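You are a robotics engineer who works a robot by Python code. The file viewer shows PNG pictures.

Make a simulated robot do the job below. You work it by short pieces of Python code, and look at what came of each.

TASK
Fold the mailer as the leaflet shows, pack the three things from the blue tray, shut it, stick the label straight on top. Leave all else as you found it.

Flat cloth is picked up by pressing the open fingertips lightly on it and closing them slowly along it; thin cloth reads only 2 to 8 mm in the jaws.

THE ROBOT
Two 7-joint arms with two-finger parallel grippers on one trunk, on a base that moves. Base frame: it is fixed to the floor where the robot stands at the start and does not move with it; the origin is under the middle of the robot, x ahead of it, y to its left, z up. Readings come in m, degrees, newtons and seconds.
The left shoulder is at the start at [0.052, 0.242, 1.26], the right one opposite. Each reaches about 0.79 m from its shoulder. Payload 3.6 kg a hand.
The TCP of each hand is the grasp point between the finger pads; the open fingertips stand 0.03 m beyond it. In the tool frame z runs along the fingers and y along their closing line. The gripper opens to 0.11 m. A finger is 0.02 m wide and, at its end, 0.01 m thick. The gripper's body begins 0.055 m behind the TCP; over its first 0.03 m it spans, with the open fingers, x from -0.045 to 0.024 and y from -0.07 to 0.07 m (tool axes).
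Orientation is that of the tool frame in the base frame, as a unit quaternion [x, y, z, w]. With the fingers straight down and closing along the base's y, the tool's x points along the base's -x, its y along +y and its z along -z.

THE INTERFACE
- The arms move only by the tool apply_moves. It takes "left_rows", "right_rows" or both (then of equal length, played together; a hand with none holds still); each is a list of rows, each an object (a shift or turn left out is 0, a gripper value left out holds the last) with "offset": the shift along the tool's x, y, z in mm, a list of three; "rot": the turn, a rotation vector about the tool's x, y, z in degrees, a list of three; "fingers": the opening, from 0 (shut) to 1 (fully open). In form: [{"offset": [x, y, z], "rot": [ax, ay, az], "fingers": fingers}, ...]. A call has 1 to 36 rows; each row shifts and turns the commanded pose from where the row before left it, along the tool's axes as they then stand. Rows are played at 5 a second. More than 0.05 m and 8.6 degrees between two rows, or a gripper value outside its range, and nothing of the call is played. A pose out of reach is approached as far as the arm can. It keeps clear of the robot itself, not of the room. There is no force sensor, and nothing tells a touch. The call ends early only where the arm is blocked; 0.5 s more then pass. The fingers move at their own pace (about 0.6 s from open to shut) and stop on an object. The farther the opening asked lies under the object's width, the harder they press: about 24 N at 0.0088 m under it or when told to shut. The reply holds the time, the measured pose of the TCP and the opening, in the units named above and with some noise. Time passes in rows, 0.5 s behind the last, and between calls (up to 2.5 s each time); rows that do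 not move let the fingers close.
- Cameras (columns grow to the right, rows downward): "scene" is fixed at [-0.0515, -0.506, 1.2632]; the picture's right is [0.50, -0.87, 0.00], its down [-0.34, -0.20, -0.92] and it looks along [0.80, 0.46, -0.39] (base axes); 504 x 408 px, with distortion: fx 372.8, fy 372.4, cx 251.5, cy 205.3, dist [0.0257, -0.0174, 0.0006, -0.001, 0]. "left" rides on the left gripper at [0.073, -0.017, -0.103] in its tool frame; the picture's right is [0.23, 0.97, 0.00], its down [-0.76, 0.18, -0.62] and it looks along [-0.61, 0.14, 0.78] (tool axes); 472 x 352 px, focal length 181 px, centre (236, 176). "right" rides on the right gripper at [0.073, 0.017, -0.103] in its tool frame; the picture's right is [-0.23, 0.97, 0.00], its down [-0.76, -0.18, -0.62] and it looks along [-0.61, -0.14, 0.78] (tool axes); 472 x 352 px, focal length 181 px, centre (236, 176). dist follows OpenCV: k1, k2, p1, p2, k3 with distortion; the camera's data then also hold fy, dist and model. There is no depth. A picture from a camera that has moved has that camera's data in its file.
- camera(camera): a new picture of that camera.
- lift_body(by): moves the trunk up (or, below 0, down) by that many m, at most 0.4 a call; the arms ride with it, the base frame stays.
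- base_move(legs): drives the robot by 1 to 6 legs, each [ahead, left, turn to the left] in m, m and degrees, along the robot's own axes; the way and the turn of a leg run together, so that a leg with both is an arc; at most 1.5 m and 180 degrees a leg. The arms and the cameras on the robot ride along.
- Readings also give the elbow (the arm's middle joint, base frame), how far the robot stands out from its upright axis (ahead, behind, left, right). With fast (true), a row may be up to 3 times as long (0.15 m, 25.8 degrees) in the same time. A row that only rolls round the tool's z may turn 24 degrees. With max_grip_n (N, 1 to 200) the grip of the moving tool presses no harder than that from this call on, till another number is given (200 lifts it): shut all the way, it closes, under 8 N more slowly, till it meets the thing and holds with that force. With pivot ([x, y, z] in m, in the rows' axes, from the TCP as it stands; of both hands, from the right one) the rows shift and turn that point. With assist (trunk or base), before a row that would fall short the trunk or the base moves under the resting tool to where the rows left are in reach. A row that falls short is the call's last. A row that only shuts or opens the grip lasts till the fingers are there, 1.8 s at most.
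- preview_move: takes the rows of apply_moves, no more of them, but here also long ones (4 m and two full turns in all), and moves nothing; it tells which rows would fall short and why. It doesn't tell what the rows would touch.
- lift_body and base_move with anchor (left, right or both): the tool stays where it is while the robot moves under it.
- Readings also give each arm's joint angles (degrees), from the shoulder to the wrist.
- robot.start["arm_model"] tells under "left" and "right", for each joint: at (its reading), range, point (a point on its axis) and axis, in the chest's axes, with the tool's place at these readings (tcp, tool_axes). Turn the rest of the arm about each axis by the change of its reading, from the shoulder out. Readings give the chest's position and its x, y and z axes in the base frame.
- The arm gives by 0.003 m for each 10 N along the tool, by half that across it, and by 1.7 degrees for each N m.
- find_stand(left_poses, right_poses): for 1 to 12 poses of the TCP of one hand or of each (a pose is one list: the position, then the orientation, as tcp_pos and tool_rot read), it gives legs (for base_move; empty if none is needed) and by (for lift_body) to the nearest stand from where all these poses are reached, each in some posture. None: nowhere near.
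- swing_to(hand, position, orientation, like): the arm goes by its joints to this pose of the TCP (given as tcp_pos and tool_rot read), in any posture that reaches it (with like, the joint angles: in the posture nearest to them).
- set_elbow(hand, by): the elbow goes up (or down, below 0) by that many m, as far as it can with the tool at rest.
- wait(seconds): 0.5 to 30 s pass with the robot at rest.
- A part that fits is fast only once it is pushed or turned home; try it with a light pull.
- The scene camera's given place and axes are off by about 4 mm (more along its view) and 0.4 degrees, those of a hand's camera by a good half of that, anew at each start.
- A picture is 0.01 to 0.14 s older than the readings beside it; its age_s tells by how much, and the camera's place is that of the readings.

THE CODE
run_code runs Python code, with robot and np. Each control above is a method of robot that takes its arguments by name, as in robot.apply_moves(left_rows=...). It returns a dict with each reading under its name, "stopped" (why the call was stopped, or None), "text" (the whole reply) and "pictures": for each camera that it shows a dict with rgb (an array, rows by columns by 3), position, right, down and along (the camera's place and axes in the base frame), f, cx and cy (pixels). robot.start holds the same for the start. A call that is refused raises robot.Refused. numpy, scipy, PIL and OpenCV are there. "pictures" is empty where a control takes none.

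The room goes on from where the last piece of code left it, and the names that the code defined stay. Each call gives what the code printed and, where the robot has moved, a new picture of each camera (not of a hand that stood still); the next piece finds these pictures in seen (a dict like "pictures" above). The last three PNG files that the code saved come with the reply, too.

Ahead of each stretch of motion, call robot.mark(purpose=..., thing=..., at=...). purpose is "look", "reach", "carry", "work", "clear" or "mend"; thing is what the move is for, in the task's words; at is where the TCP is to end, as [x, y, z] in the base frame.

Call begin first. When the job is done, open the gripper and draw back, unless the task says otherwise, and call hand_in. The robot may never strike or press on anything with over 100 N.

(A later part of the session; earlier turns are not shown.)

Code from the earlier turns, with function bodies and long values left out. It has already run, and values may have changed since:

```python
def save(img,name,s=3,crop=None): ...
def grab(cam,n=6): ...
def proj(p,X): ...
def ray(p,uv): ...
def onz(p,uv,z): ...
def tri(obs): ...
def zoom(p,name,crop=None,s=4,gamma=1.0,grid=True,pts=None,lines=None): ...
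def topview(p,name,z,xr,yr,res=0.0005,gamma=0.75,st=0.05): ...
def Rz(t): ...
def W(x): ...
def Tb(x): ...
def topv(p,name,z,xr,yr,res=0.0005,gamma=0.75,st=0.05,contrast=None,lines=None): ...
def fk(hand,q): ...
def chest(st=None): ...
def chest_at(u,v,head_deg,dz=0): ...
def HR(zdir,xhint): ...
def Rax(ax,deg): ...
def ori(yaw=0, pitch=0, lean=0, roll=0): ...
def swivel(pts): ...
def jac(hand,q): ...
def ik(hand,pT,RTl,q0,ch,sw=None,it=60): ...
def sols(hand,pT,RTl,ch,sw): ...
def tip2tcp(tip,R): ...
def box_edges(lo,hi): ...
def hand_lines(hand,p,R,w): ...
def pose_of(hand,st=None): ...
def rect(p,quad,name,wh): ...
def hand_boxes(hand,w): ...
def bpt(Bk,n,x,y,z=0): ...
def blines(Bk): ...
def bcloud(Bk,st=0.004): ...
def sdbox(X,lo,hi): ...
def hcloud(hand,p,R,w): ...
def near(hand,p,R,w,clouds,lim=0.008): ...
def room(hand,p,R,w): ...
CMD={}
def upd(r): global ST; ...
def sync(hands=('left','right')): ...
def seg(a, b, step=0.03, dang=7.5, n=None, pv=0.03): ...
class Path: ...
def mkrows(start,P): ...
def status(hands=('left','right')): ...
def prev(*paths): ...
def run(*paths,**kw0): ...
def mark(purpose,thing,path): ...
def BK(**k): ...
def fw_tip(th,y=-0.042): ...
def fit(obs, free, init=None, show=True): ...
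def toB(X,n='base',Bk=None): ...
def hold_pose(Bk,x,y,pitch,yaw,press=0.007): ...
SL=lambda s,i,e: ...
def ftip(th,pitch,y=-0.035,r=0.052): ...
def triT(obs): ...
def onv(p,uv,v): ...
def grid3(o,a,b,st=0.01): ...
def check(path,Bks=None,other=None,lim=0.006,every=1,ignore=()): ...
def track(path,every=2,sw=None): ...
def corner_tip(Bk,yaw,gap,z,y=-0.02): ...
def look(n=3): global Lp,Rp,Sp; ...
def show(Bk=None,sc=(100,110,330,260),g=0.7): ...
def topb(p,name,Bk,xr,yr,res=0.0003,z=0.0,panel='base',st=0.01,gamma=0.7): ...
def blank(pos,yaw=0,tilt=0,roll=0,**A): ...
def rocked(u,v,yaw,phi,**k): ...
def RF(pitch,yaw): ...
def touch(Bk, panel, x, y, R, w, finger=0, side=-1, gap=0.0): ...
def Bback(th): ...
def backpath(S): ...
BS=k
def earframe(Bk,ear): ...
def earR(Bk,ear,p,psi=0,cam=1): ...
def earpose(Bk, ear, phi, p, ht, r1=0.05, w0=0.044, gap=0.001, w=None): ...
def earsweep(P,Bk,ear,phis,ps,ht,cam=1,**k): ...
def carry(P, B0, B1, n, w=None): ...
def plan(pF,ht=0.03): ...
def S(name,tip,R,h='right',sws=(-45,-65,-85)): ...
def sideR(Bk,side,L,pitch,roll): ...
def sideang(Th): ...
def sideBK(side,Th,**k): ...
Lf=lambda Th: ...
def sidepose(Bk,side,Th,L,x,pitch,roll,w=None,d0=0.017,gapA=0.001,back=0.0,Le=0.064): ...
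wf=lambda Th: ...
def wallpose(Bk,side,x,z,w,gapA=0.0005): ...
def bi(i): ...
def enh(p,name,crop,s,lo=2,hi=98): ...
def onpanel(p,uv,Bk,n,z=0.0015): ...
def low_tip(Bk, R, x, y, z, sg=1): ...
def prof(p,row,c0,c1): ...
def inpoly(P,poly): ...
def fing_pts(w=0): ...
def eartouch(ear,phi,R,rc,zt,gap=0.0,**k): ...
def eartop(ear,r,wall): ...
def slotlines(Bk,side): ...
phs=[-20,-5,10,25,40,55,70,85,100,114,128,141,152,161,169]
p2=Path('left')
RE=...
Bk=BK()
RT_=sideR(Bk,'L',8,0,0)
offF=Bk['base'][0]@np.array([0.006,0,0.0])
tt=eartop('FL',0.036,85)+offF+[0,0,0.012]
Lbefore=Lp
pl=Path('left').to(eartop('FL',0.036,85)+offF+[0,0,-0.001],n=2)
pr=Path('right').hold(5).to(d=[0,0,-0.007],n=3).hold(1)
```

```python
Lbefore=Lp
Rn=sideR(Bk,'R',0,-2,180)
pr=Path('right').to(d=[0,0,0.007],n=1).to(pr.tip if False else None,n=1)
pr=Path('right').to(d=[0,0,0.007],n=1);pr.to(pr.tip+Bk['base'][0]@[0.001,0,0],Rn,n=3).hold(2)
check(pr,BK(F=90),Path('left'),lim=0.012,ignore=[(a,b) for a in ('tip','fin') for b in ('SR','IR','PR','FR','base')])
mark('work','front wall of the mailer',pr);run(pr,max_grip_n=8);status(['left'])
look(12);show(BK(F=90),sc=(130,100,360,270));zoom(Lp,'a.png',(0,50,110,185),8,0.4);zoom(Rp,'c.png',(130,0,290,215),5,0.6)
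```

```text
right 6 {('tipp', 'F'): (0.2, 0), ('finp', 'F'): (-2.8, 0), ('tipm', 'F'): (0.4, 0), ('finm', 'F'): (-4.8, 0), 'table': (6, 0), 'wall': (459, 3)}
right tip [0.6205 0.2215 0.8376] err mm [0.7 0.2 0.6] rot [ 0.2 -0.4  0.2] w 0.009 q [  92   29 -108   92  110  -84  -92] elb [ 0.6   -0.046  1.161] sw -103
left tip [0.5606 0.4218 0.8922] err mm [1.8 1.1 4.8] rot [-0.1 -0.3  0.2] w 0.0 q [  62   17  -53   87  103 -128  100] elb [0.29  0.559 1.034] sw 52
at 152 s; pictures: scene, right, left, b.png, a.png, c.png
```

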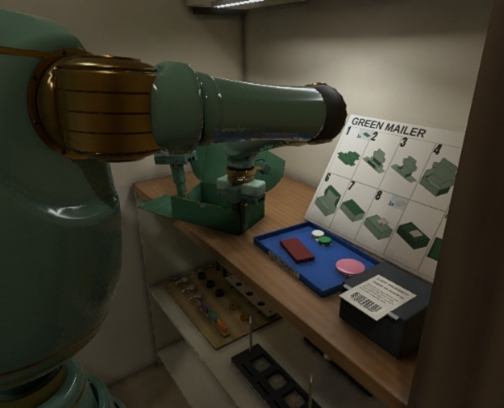

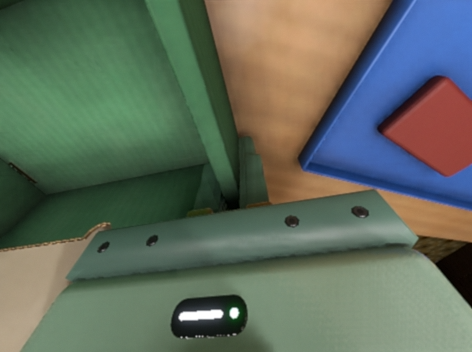

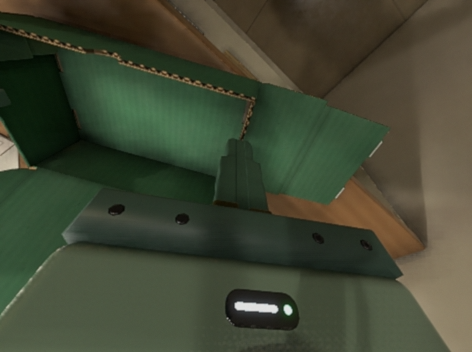

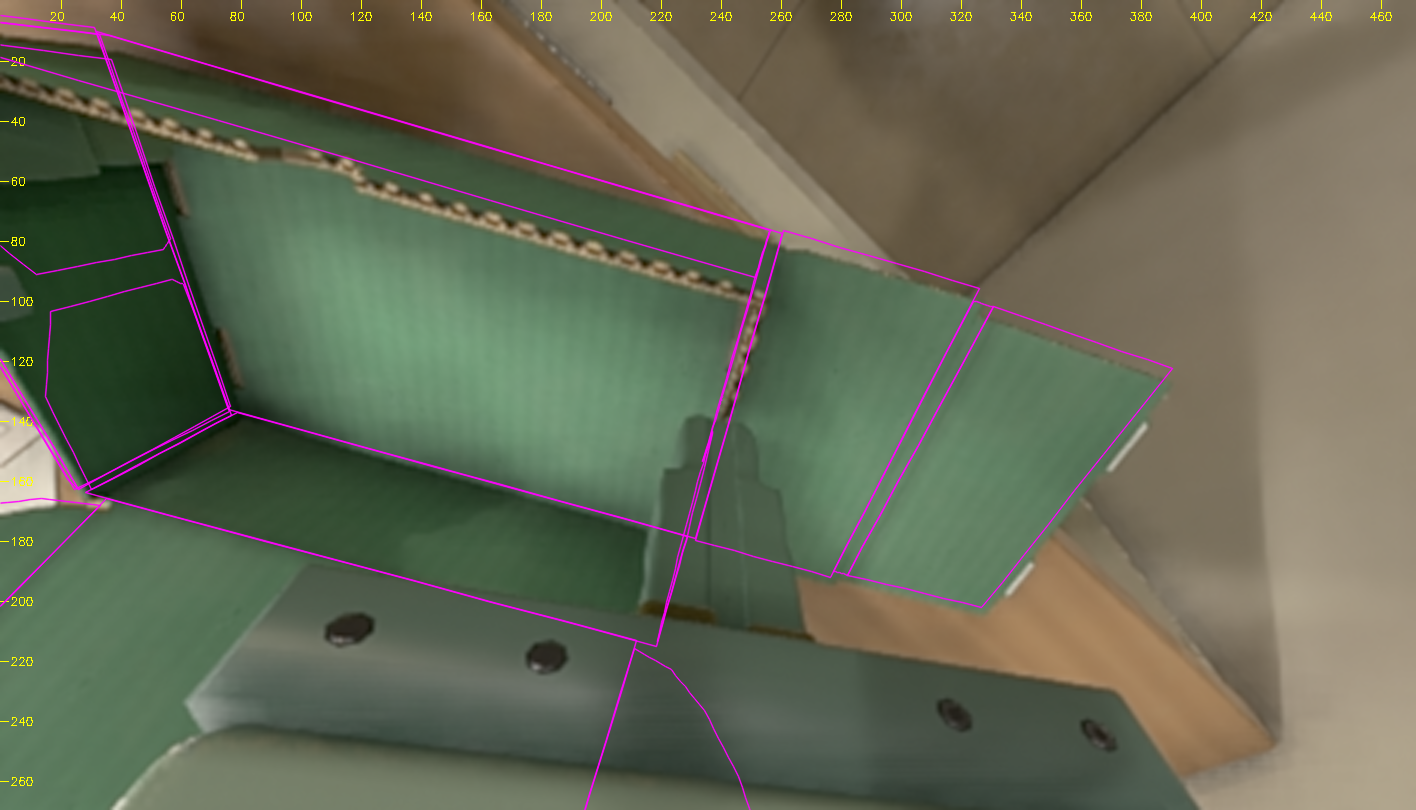

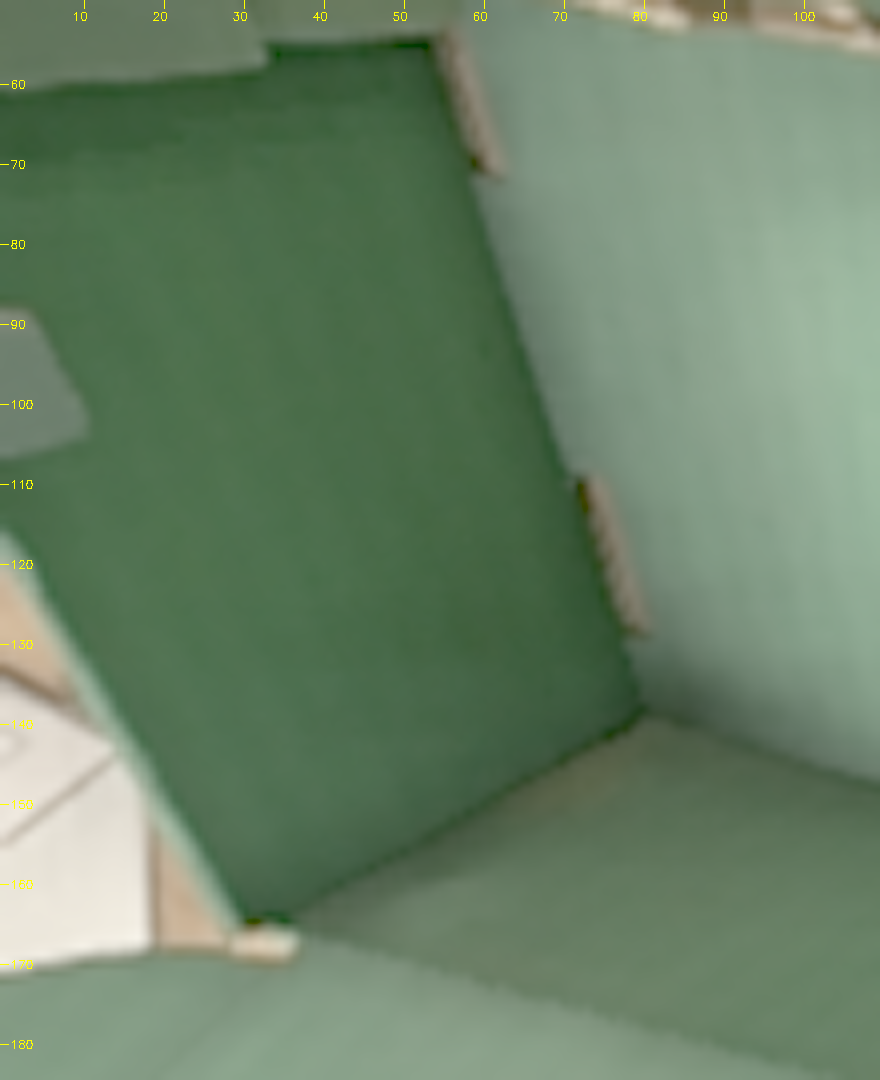

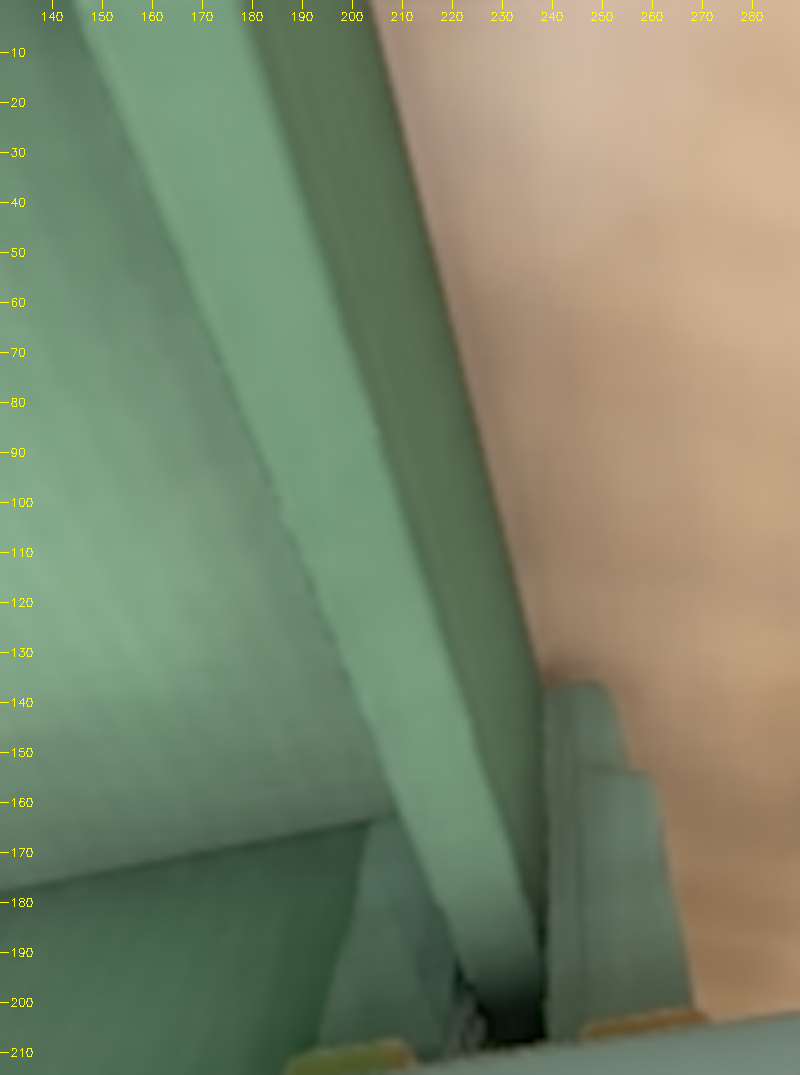

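```python
look(20)
zoom(Lp,'a.png',(50,50,95,145),11,0.45);zoom(Lbefore,'b.png',(55,54,100,149),11,0.45)
print(prof(Lp,122,70,84).T,prof(Lbefore,126,75,89).T)
print(prof(Lp,135,4,18).T,prof(Lbefore,135,10,24).T)
```

```text
[[ 6  5  5  5  4  8 24 36 47 41 34 33 35 37]
 [18 17 17 15 13 15 26 34 46 46 45 48 52 55]
 [ 6  5  5  5  3  5 15 22 33 32 31 34 37 39]] [[ 8  7  6  5 11 31 41 41 37 31 29 31 33 35]
 [21 20 18 15 18 33 39 38 39 40 42 46 50 53]
 [ 8  7  6  5  9 25 30 28 27 27 29 32 35 37]]
[[ 83  94 102  95  85  81  74  54  29  16  13  14  14  14]
 [ 62  70  77  75  77  89  96  81  54  38  32  32  32  33]
 [ 42  47  53  51  52  63  69  55  32  18  14  14  15  15]] [[147 150 148 140 123  94  61  35  21  16  16  17  16  17]
 [109 111 113 114 115 106  85  61  44  36  35  35  35  36]
 [ 70  72  74  77  80  74  57  37  23  17  17  17  17  17]]
at 152 s; pictures: a.png, b.png
```

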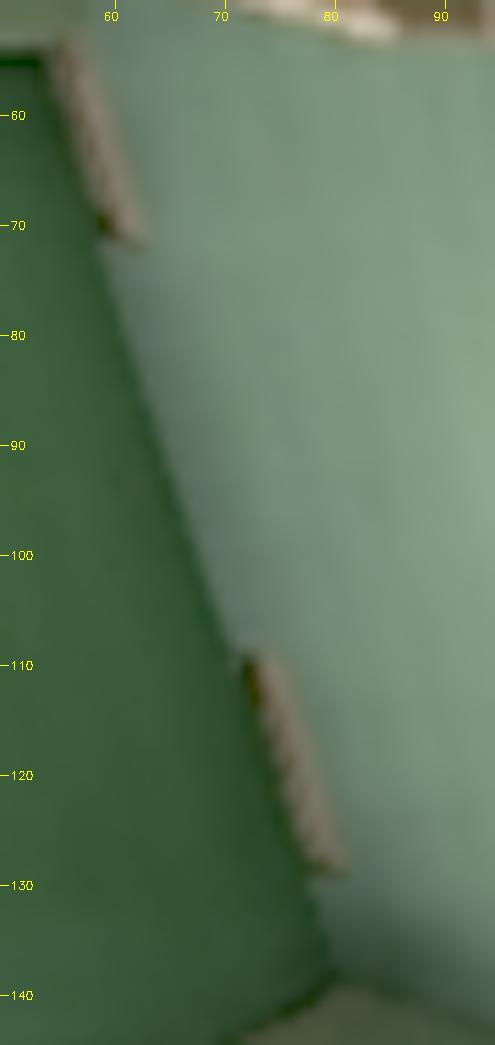

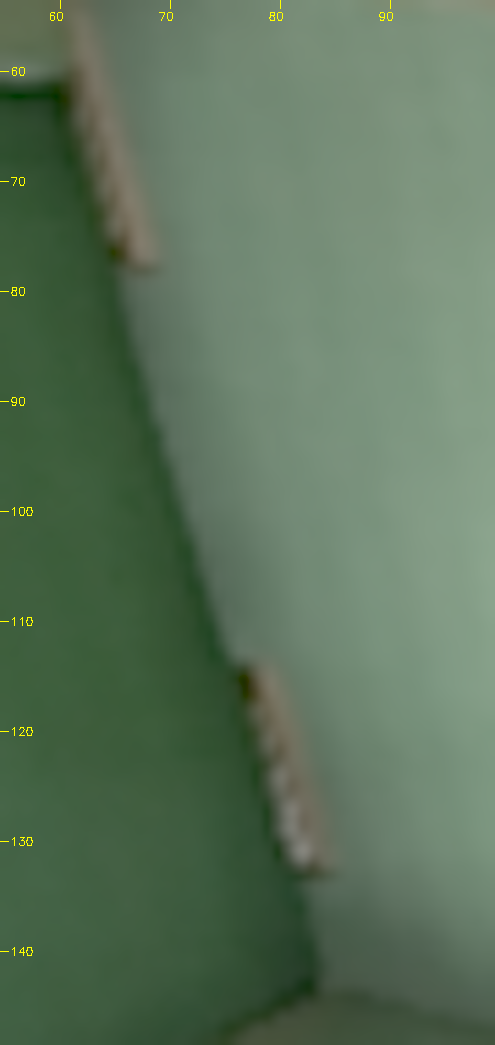

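```python
BS.update(F=91,B=89,FL=90);BS['pos']=list(np.array(BS['pos'])+Bk['base'][0]@[0.0015,0,0]);Bk=BK()
def hand_boxes(hand,w):
    s=-1 if hand=='left' else 1;B={}
    for g,n in ((1,'p'),(-1,'m')):
        a,b=sorted([g*w/2,g*(w/2+0.01)]);B['tip'+n]=([-0.01,a,0.005],[0.01,b,0.03])
        a,b=sorted([g*w/2,g*(w/2+0.016)]);B['fin'+n]=([-0.0105,a,-0.055],[0.0105,b,0.005])
    B['body']=([-0.024,-0.066,-0.103],[0.024,0.066,-0.055])
    B['back']=([-0.045,-0.035,-0.1],[-0.024,0.035,-0.055])
    B['flange']=([-0.031,-0.031,-0.14],[0.031,0.031,-0.103])
    B['wrist']=([-0.04,-0.04,-0.24],[0.04,0.04,-0.14])
    B['cam']=([0.03,s*0.019-0.018,-0.132],[0.1,s*0.019+0.018,-0.094])
    return B
for L_,pi,yw,x in [(58,5,0,0.027),(64,0,0,0.03),(64,0,8,0.04),(68,0,10,0.04),(68,0,15,0.045)]:
    R_=Rax([0,0,1],yw)@sideR(Bk,'L',L_,pi,0);t=low_tip(Bk,R_,x,-0.103,0.067);P_=Path('left').to(t,R_,n=1)
    print(L_,pi,yw,x,near('left',*P_.cur,{**{'o'+k:v for k,v in hcloud('right',*CMD['right']).items()}},0.03),[n for n in near('left',*P_.cur,bcloud(Bk,0.004),0.01) if n[0][:3] not in('tip',)])
```

```text
58 5 0 0.027 [('body', 'obody', np.float64(20.0)), ('cam', 'obody', np.float64(24.8)), ('body', 'oflange', np.float64(8.6)), ('body', 'owrist', np.float64(-0.4)), ('finm', 'ocam', np.float64(24.5))] [('back', 'lid', np.float64(6.7))]
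64 0 0 0.03 [('body', 'obody', np.float64(29.3)), ('body', 'oflange', np.float64(24.1)), ('body', 'owrist', np.float64(12.5)), ('finm', 'ocam', np.float64(28.6))] [('back', 'lid', np.float64(-1.9))]
64 0 8 0.04 [('body', 'obody', np.float64(29.4)), ('cam', 'obody', np.float64(18.7)), ('body', 'oflange', np.float64(26.5)), ('body', 'owrist', np.float64(15.9)), ('finm', 'ocam', np.float64(28.3))] [('back', 'lid', np.float64(0.5))]
68 0 10 0.04 [('body', 'obody', np.float64(26.7)), ('cam', 'obody', np.float64(17.8)), ('body', 'oflange', np.float64(27.2)), ('body', 'owrist', np.float64(15.6))] [('back', 'B', np.float64(9.6)), ('back', 'lid', np.float64(1.1))]
68 0 15 0.045 [('body', 'obody', np.float64(24.7)), ('cam', 'obody', np.float64(9.0)), ('body', 'oflange', np.float64(26.8)), ('body', 'owrist', np.float64(15.4)), ('finm', 'ocam', np.float64(29.3))] [('back', 'B', np.float64(9.5)), ('back', 'lid', np.float64(3.6))]
at 152 s; pictures: none, as the robot has not moved
```

```python
Rn=sideR(Bk,'R',0,9,180)
pr=Path('right');piv=pr.tip-0.052*pr.cur[1][:,2];tn=piv+0.052*Rn[:,2]+Bk['base'][0]@[0.001,0,0.001]
pr.to(tn,Rn,n=3).hold(1)
mark('work','right side wall of the mailer',pr);run(pr)
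RP=sideR(Bk,'L',58,5,0)
tp=low_tip(Bk,RP,0.024,-0.1025,0.078)
pl=Path('left').hold(2).to(d=[0,0,0.022],n=2).via([bpt(Bk,'base',-0.01,0.08,0.1),bpt(Bk,'base',0.02,-0.03,0.098),tp],RP,n=10)
pr=Path('right').hold(1)
check(pl,Bk,pr,lim=0.01)
```

```text
right tip [0.6302 0.2263 0.839 ] err mm [0.5 0.3 0.4] rot [-0.3  0.4 -0. ] w 0.0096 q [  93   31 -110  100   95  -78  -84] elb [ 0.6   -0.058  1.169] sw -105
left 14 {('tipp', 'FL'): (-0.5, 0), ('tipm', 'FL'): (0.0, 0), 'table': (56, 0), 'wall': (231, 7), ('tipp', 'PR'): (9.2, 13), ('tipp', 'IR'): (9.2, 13), ('body', 'owrist'): (18.9, 13)}
at 153 s; pictures: scene, right
```

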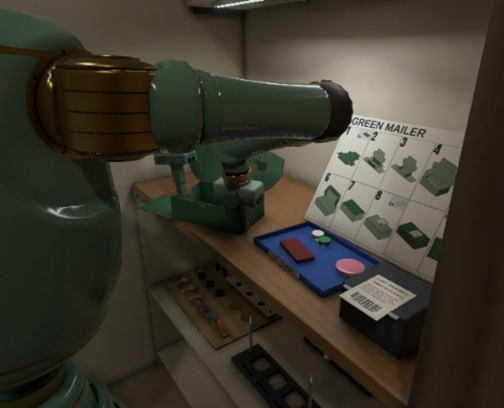

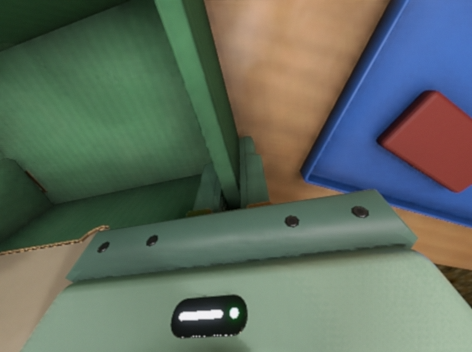

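```python
Lbefore=Lp
look(20);status()
zoom(Lp,'a.png',(0,50,110,185),8,0.4);zoom(Lbefore,'b.png',(0,50,110,185),8,0.4)
print(prof(Lp,135,4,18).T,prof(Lbefore,135,4,18).T)
print(prof(Lp,122,70,84).T,prof(Lbefore,122,70,84).T)
```

```text
left tip [0.5589 0.423  0.8932] err mm [0.1 2.2 5.8] rot [-0.2  0.   0.1] w 0.0 q [  62   17  -53   87  103 -128  100] elb [0.287 0.56  1.036] sw 52
right tip [0.6302 0.2263 0.839 ] err mm [0.5 0.3 0.4] rot [-0.3  0.4 -0. ] w 0.0096 q [  93   31 -110  100   95  -78  -84] elb [ 0.6   -0.058  1.169] sw -105
[[125 131 131 129 113  94  74  49  27  17  17  17  18  18]
 [ 93  98 100 107 109 109 102  79  53  39  36  37  37  37]
 [ 64  67  68  74  76  77  71  53  30  19  18  18  18  18]] [[ 83  94 102  95  85  81  74  54  29  16  13  14  14  14]
 [ 62  70  77  75  77  89  96  81  54  38  32  32  32  33]
 [ 42  47  53  51  52  63  69  55  32  18  14  14  15  15]]
[[ 7  7  6  5  5  9 20 19 16 31 37 37 38 38]
 [20 19 18 16 14 17 28 26 26 45 54 56 58 58]
 [ 7  7  6  5  4  6 17 16 14 31 38 39 40 40]] [[ 6  5  5  5  4  8 24 36 47 41 34 33 35 37]
 [18 17 17 15 13 15 26 34 46 46 45 48 52 55]
 [ 6  5  5  5  3  5 15 22 33 32 31 34 37 39]]
at 153 s; pictures: a.png, b.png
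```

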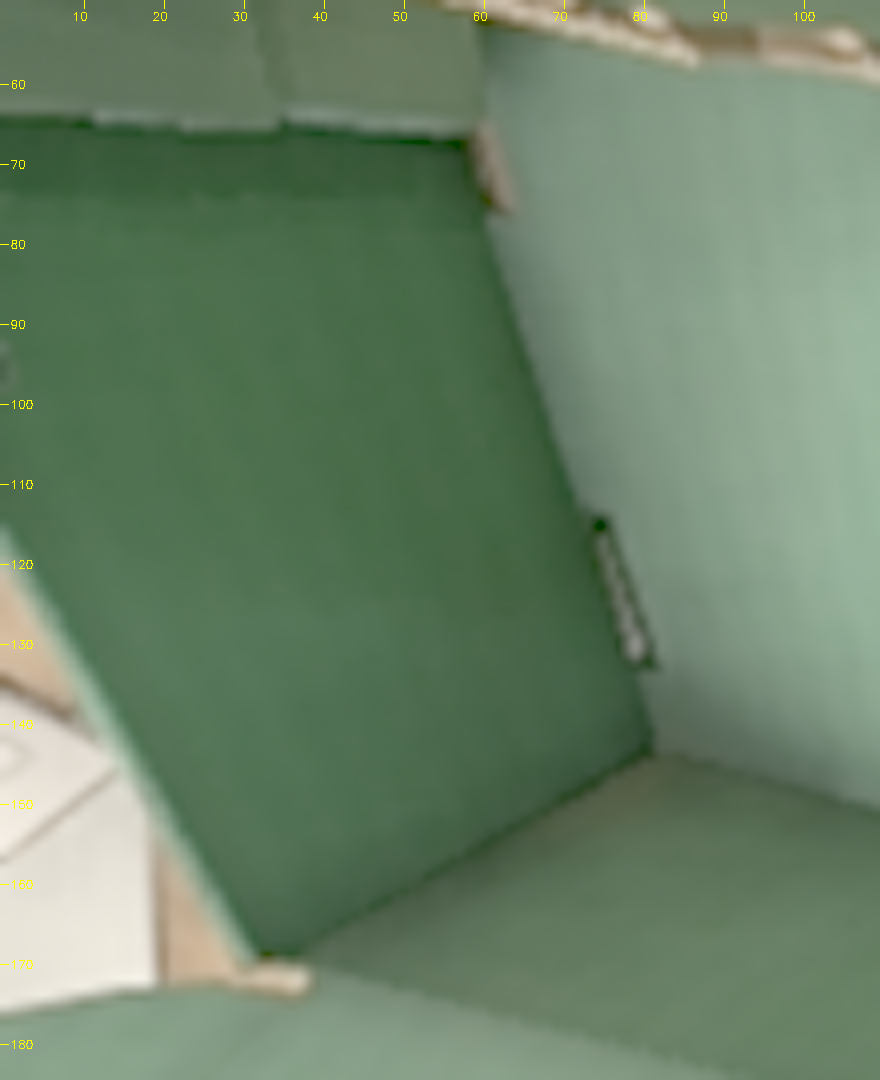

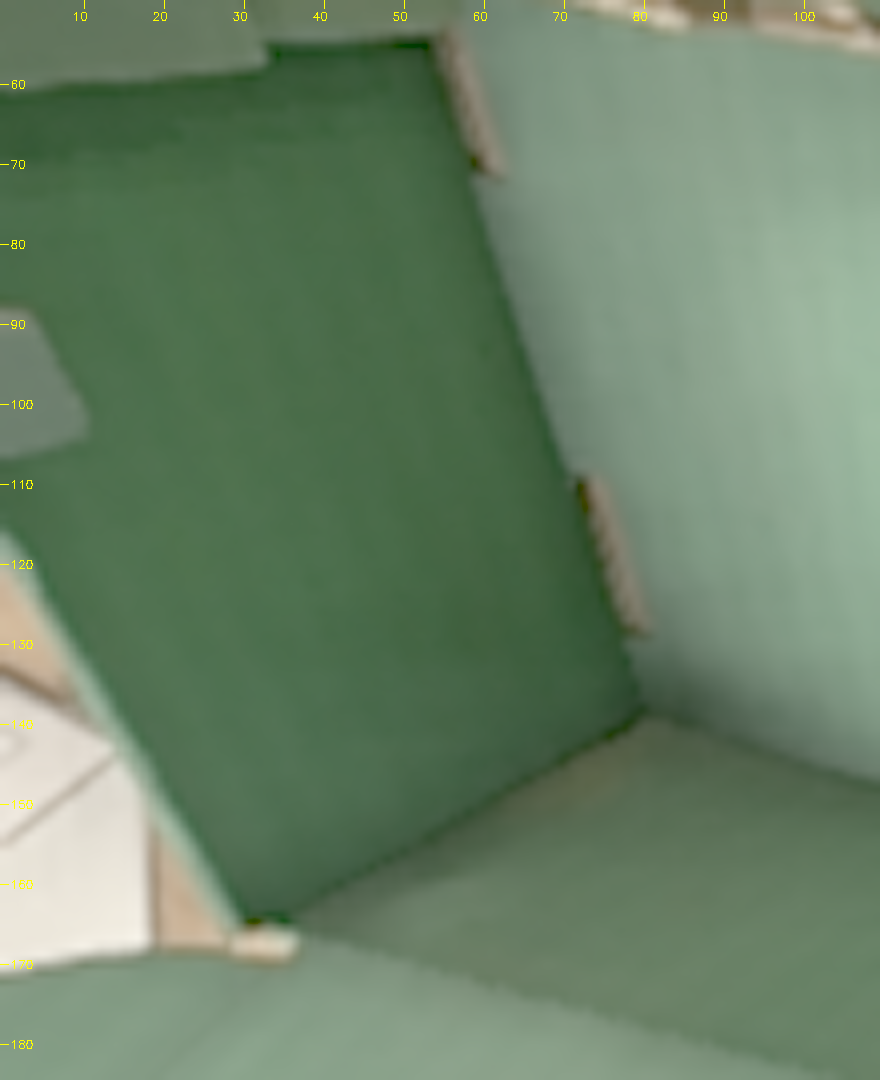

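```python
pr=Path('right').to(d=[0,0,-0.003],n=1)
mark('reach','top edge of the right side wall',pl);run(pl,pr,max_grip_n=200)
look(10)
zoom(Lp,'a.png',(215,20,375,185),6,0.4);zoom(Rp,'b.png',(100,0,290,215),5,0.6)
```

```text
left tip [0.6902 0.2507 0.9178] err mm [-0.   2.3  0.2] rot [ 0.1 -0.1 -0.1] w 0.0 q [ 52  -7 -30  62  88 -83  49] elb [0.314 0.434 0.997] sw 20
right tip [0.6306 0.2262 0.8389] err mm [0.9 0.2 3.3] rot [-0.   0.3  0.1] w 0.0085 q [  93   31 -110  100   95  -78  -84] elb [ 0.598 -0.057  1.166] sw -104
at 156 s; pictures: scene, left, a.png, b.png
```

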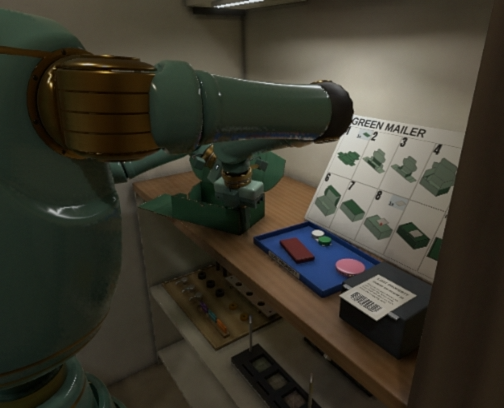

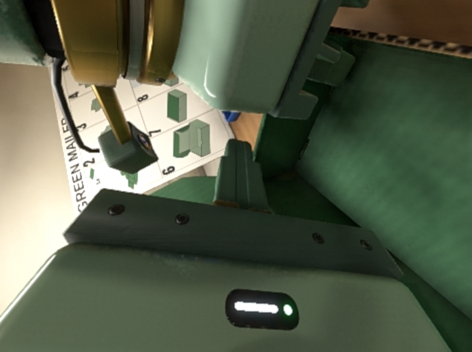

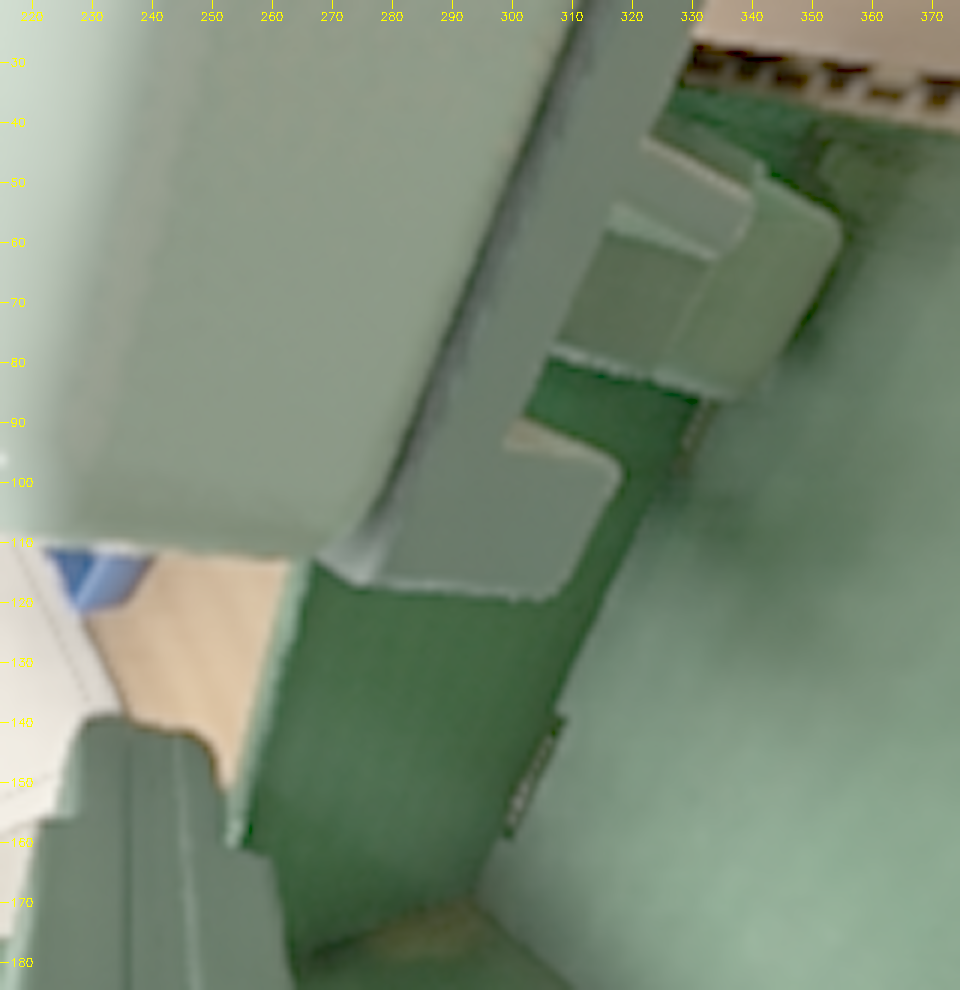

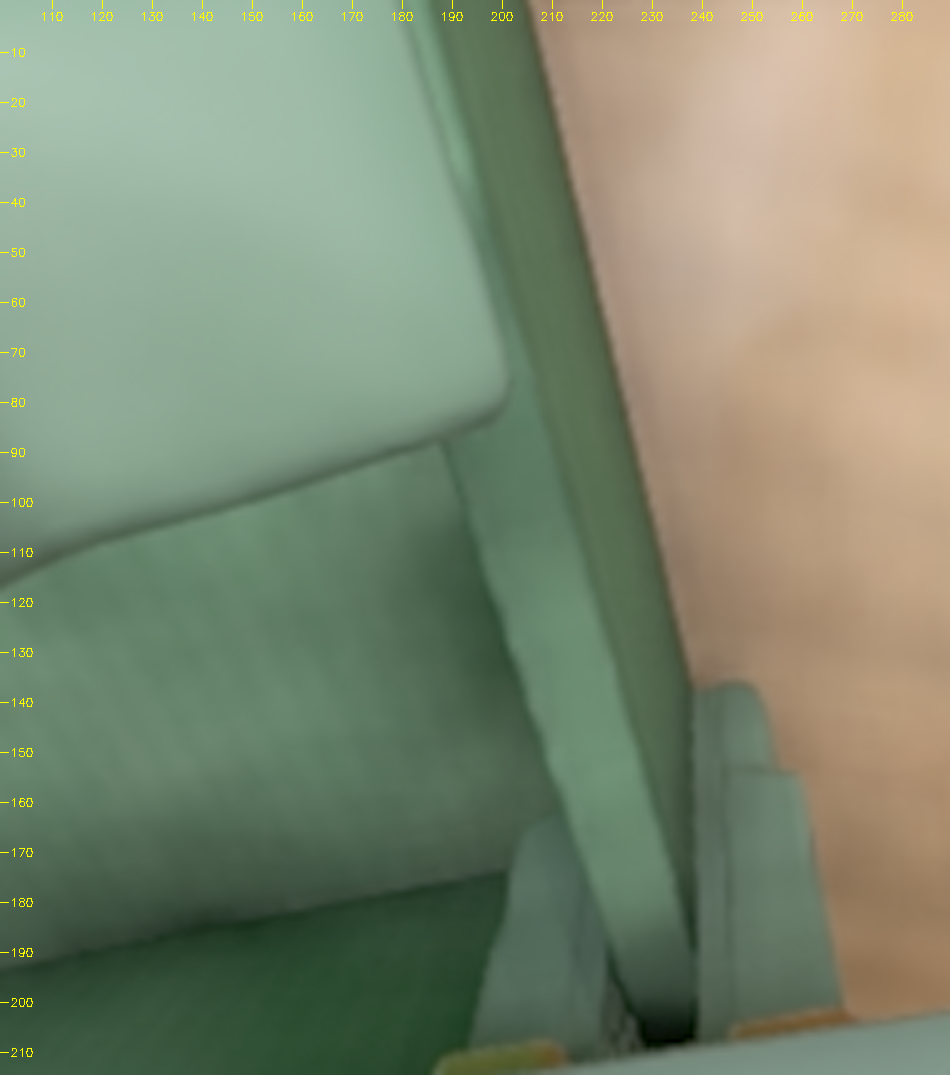

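```python
pl=Path('left').to(d=Bk['base'][0]@[0,-0.0015,-0.008],n=2).to(d=[0,0,-0.008],n=2).hold(1)
mark('work','tabs of the right side wall',pl);run(pl);status(['right'])
look(8);Lbefore=Lp;zoom(Lp,'c.png',(215,85,315,185),10,0.4);print(prof(Lp,130,242,258).T)
pr=Path('right').hold(4);run(pr,max_grip_n=3);status(['left'])
look(10)
zoom(Lp,'a.png',(215,85,315,185),10,0.4);zoom(Rp,'b.png',(100,0,290,215),5,0.6);print(prof(Lp,130,242,258).T)
```

```text
left tip [0.6896 0.2487 0.9071] err mm [-1.3  1.7  5.5] rot [-0.4 -0.6 -0.1] w 0.0 q [ 51  -8 -30  60  88 -81  46] elb [0.314 0.434 0.992] sw 19
right tip [0.6298 0.2261 0.8395] err mm [0.1 0.1 3.9] rot [-0.1  0.7  0.1] w 0.0085 q [  93   31 -110   99   95  -78  -84] elb [ 0.598 -0.057  1.166] sw -104
[[165 165 166 170 174 177 178 175 159 116  79  53  29  10   6   7]
 [123 123 124 127 130 133 135 136 133 112  95  77  52  28  21  22]
 [ 81  80  80  83  86  88  90  92  92  77  65  52  32  12   6   8]]
right tip [0.6312 0.2252 0.8371] err mm [ 1.5 -0.7  1.5] rot [ 0.2 -0.2  0.2] w 0.0092 q [  93   31 -110  100   94  -78  -84] elb [ 0.6   -0.058  1.164] sw -105
left tip [0.6896 0.2487 0.9067] err mm [-1.3  1.7  5.1] rot [-0.4 -0.6  0. ] w 0.0 q [ 51  -8 -30  60  88 -81  46] elb [0.314 0.434 0.992] sw 19
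[[167 168 169 173 177 180 181 175 149 101  71  55  37  16   7   8]
 [125 125 126 129 133 136 138 139 130 105  92  82  61  36  23  23]
 [ 82  82  82  85  88  90  92  95  91  71  63  58  40  19   8   8]]
at 158 s; pictures: scene, left, c.png, a.png, b.png
```

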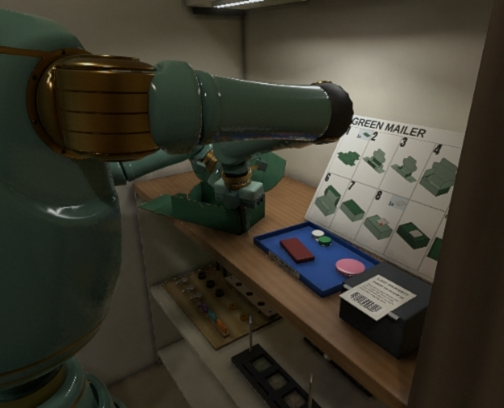

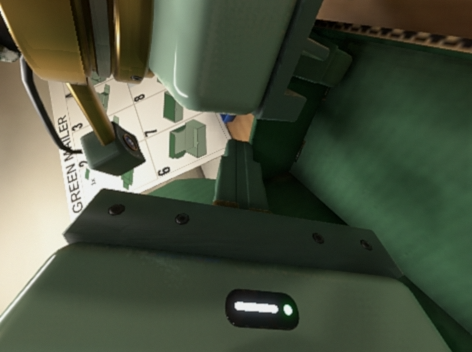

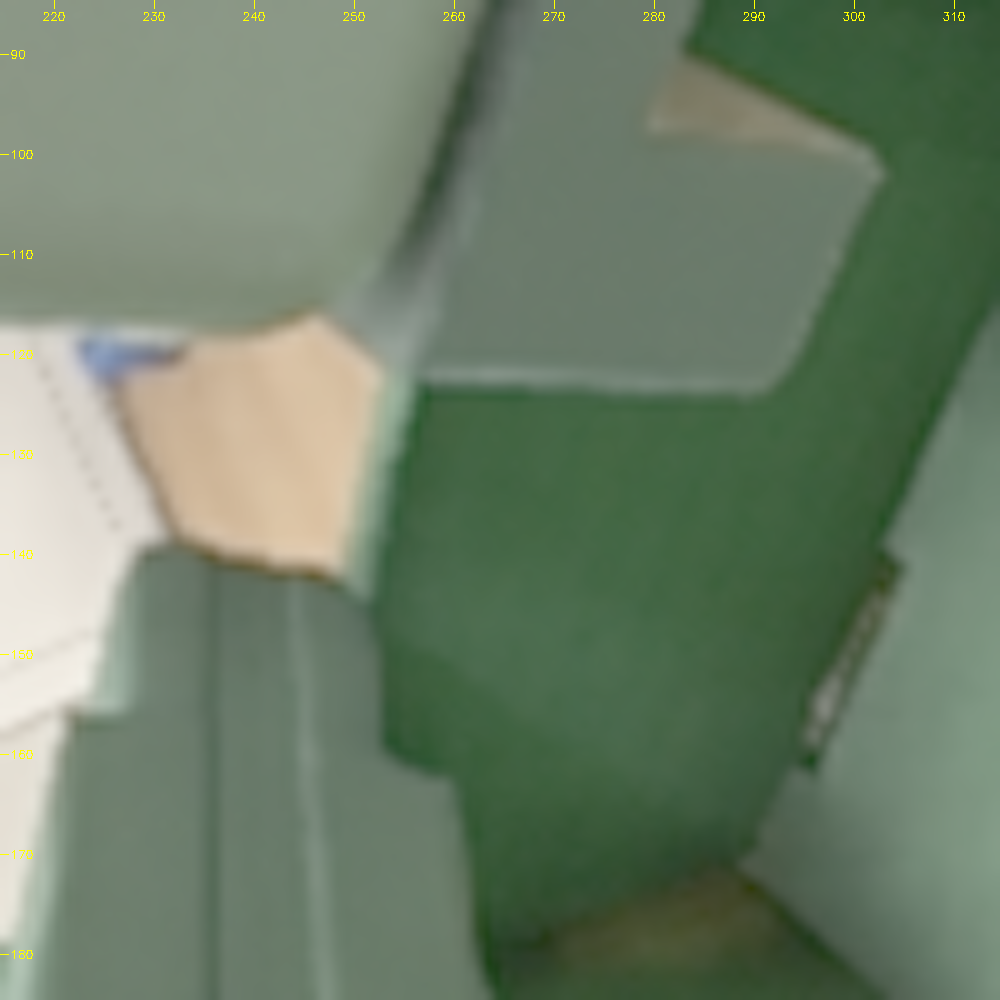

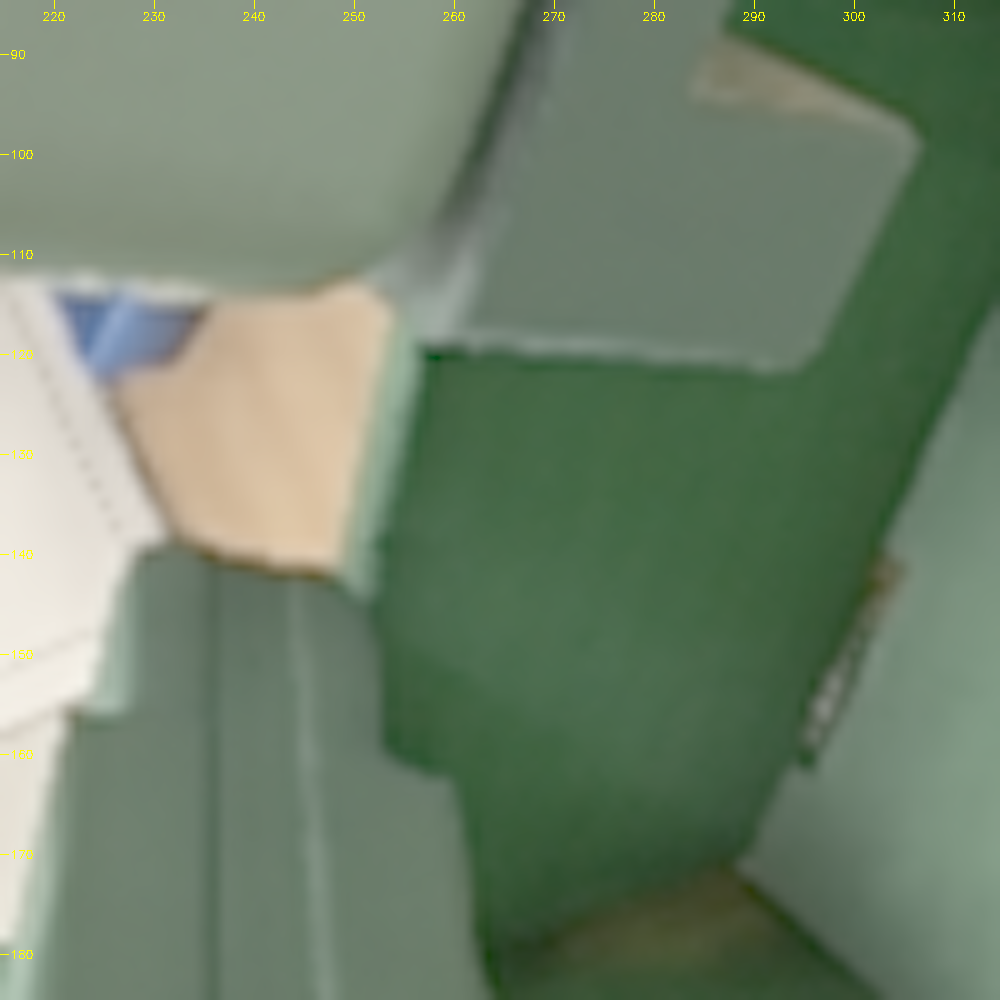

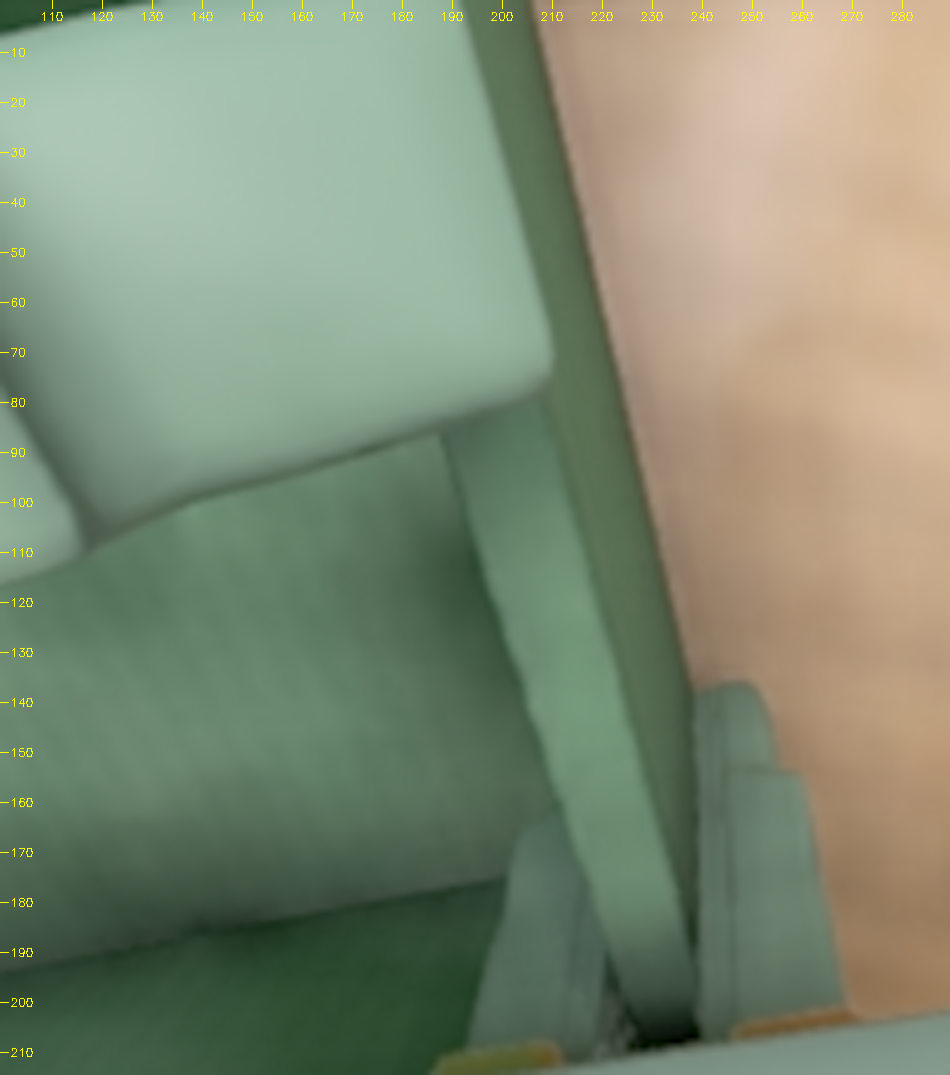

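```python
zoom(Sp,'a.png',(170,130,300,245),9,0.6,lines=blines(BK(B=89)))
zoom(Lp,'b.png',(140,150,460,300),4,0.4,lines=blines(BK(B=89)))
zoom(Lbefore,'c.png',(140,150,460,300),4,0.4)
```

```text
at 158 s; pictures: a.png, b.png, c.png
```

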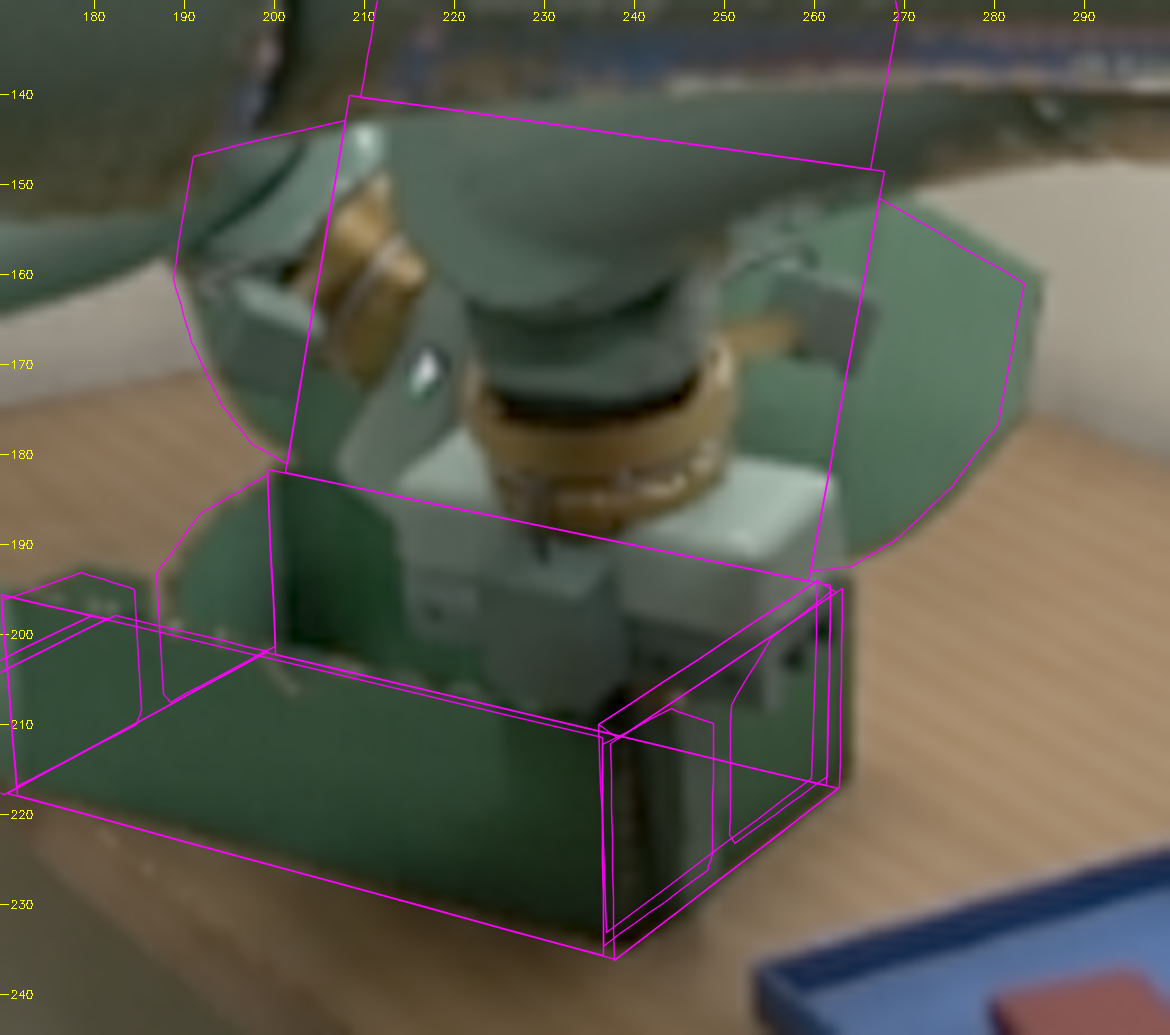

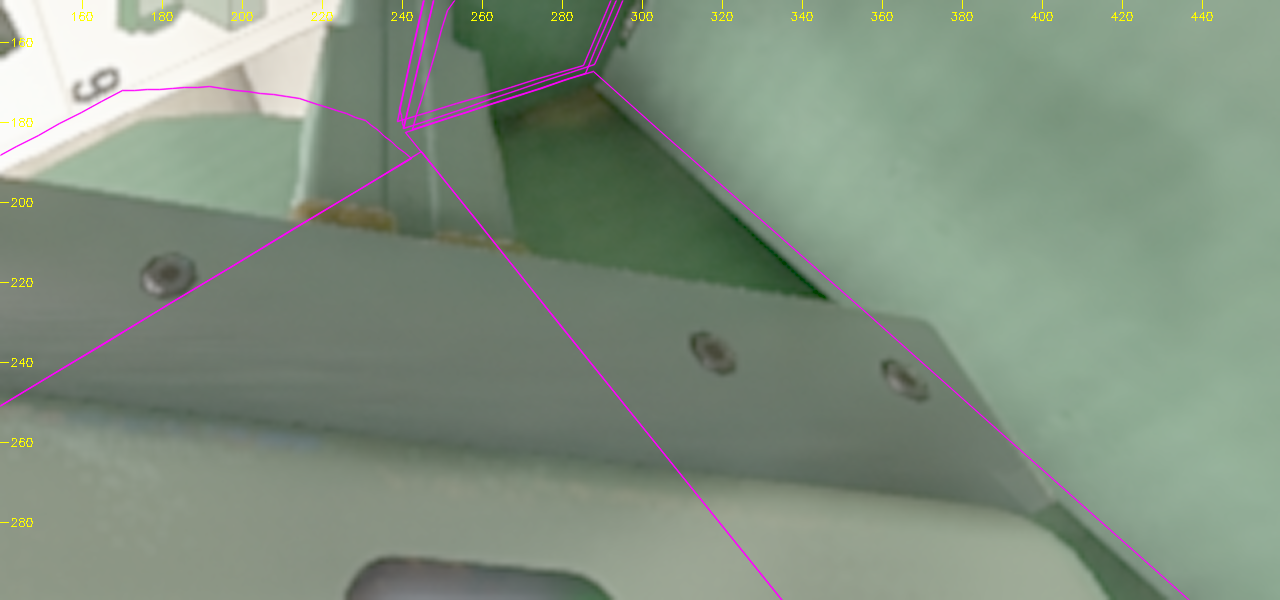

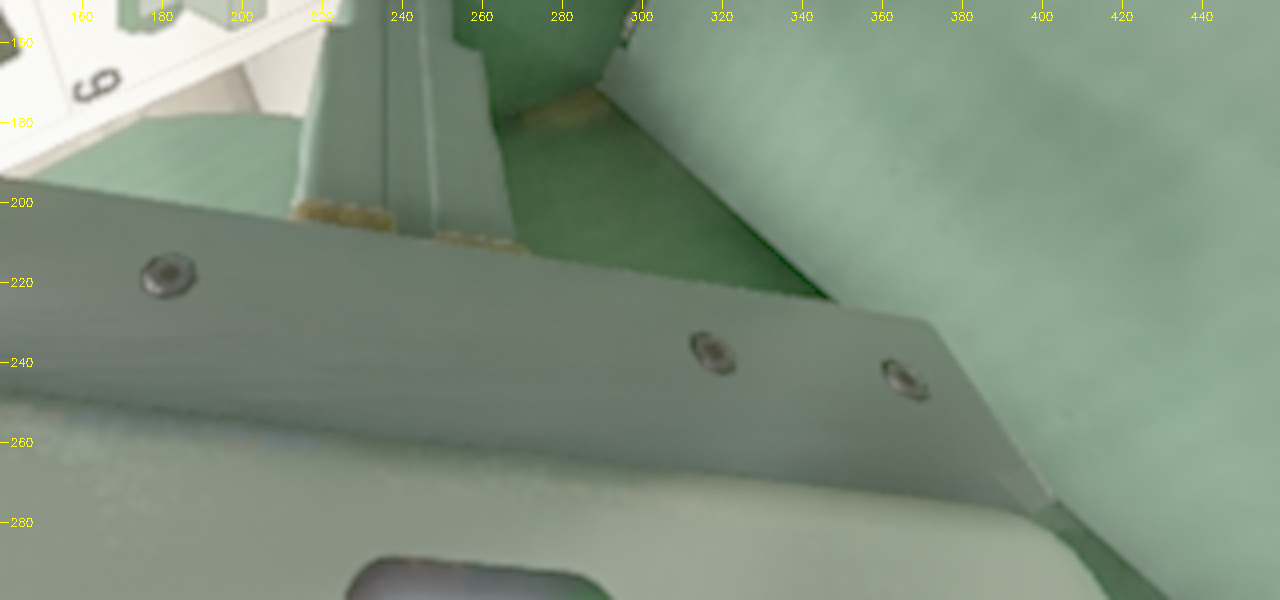

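```python
Lbefore=Lp
pl=Path('left').to(d=[0,0,0.0075],n=1).to(d=Bk['base'][0]@[0,0.003,0],n=1).hold(1).to(d=[0,0,-0.011],n=3).hold(1)
mark('work','tabs of the right side wall',pl);run(pl);status(['right'])
look(10)
zoom(Lp,'a.png',(215,85,315,185),10,0.4);zoom(Rp,'b.png',(100,0,290,215),5,0.6);print(prof(Lp,130,242,260).T)
```

```text
left tip [0.6895 0.2499 0.9072] err mm [-0.1  0.2  9.1] rot [-0.8 -0.7 -0.3] w 0.0 q [ 51  -8 -30  59  89 -81  45] elb [0.314 0.435 0.995] sw 19
right tip [0.6297 0.2252 0.8367] err mm [-0.1 -0.7  1.1] rot [ 0.1 -0.3  0.2] w 0.0094 q [  92   31 -110  100   94  -78  -84] elb [ 0.599 -0.057  1.163] sw -104
[[154 156 159 164 167 167 152 104  68  58  55  43  19   6   8   9   9  10]
 [114 115 118 122 125 130 128 102  86  86  83  67  39  23  23  25  25  27]
 [ 75  75  78  81  84  90  91  69  57  59  58  46  21   8   8   9  10  11]]
at 160 s; pictures: scene, a.png, b.png
```

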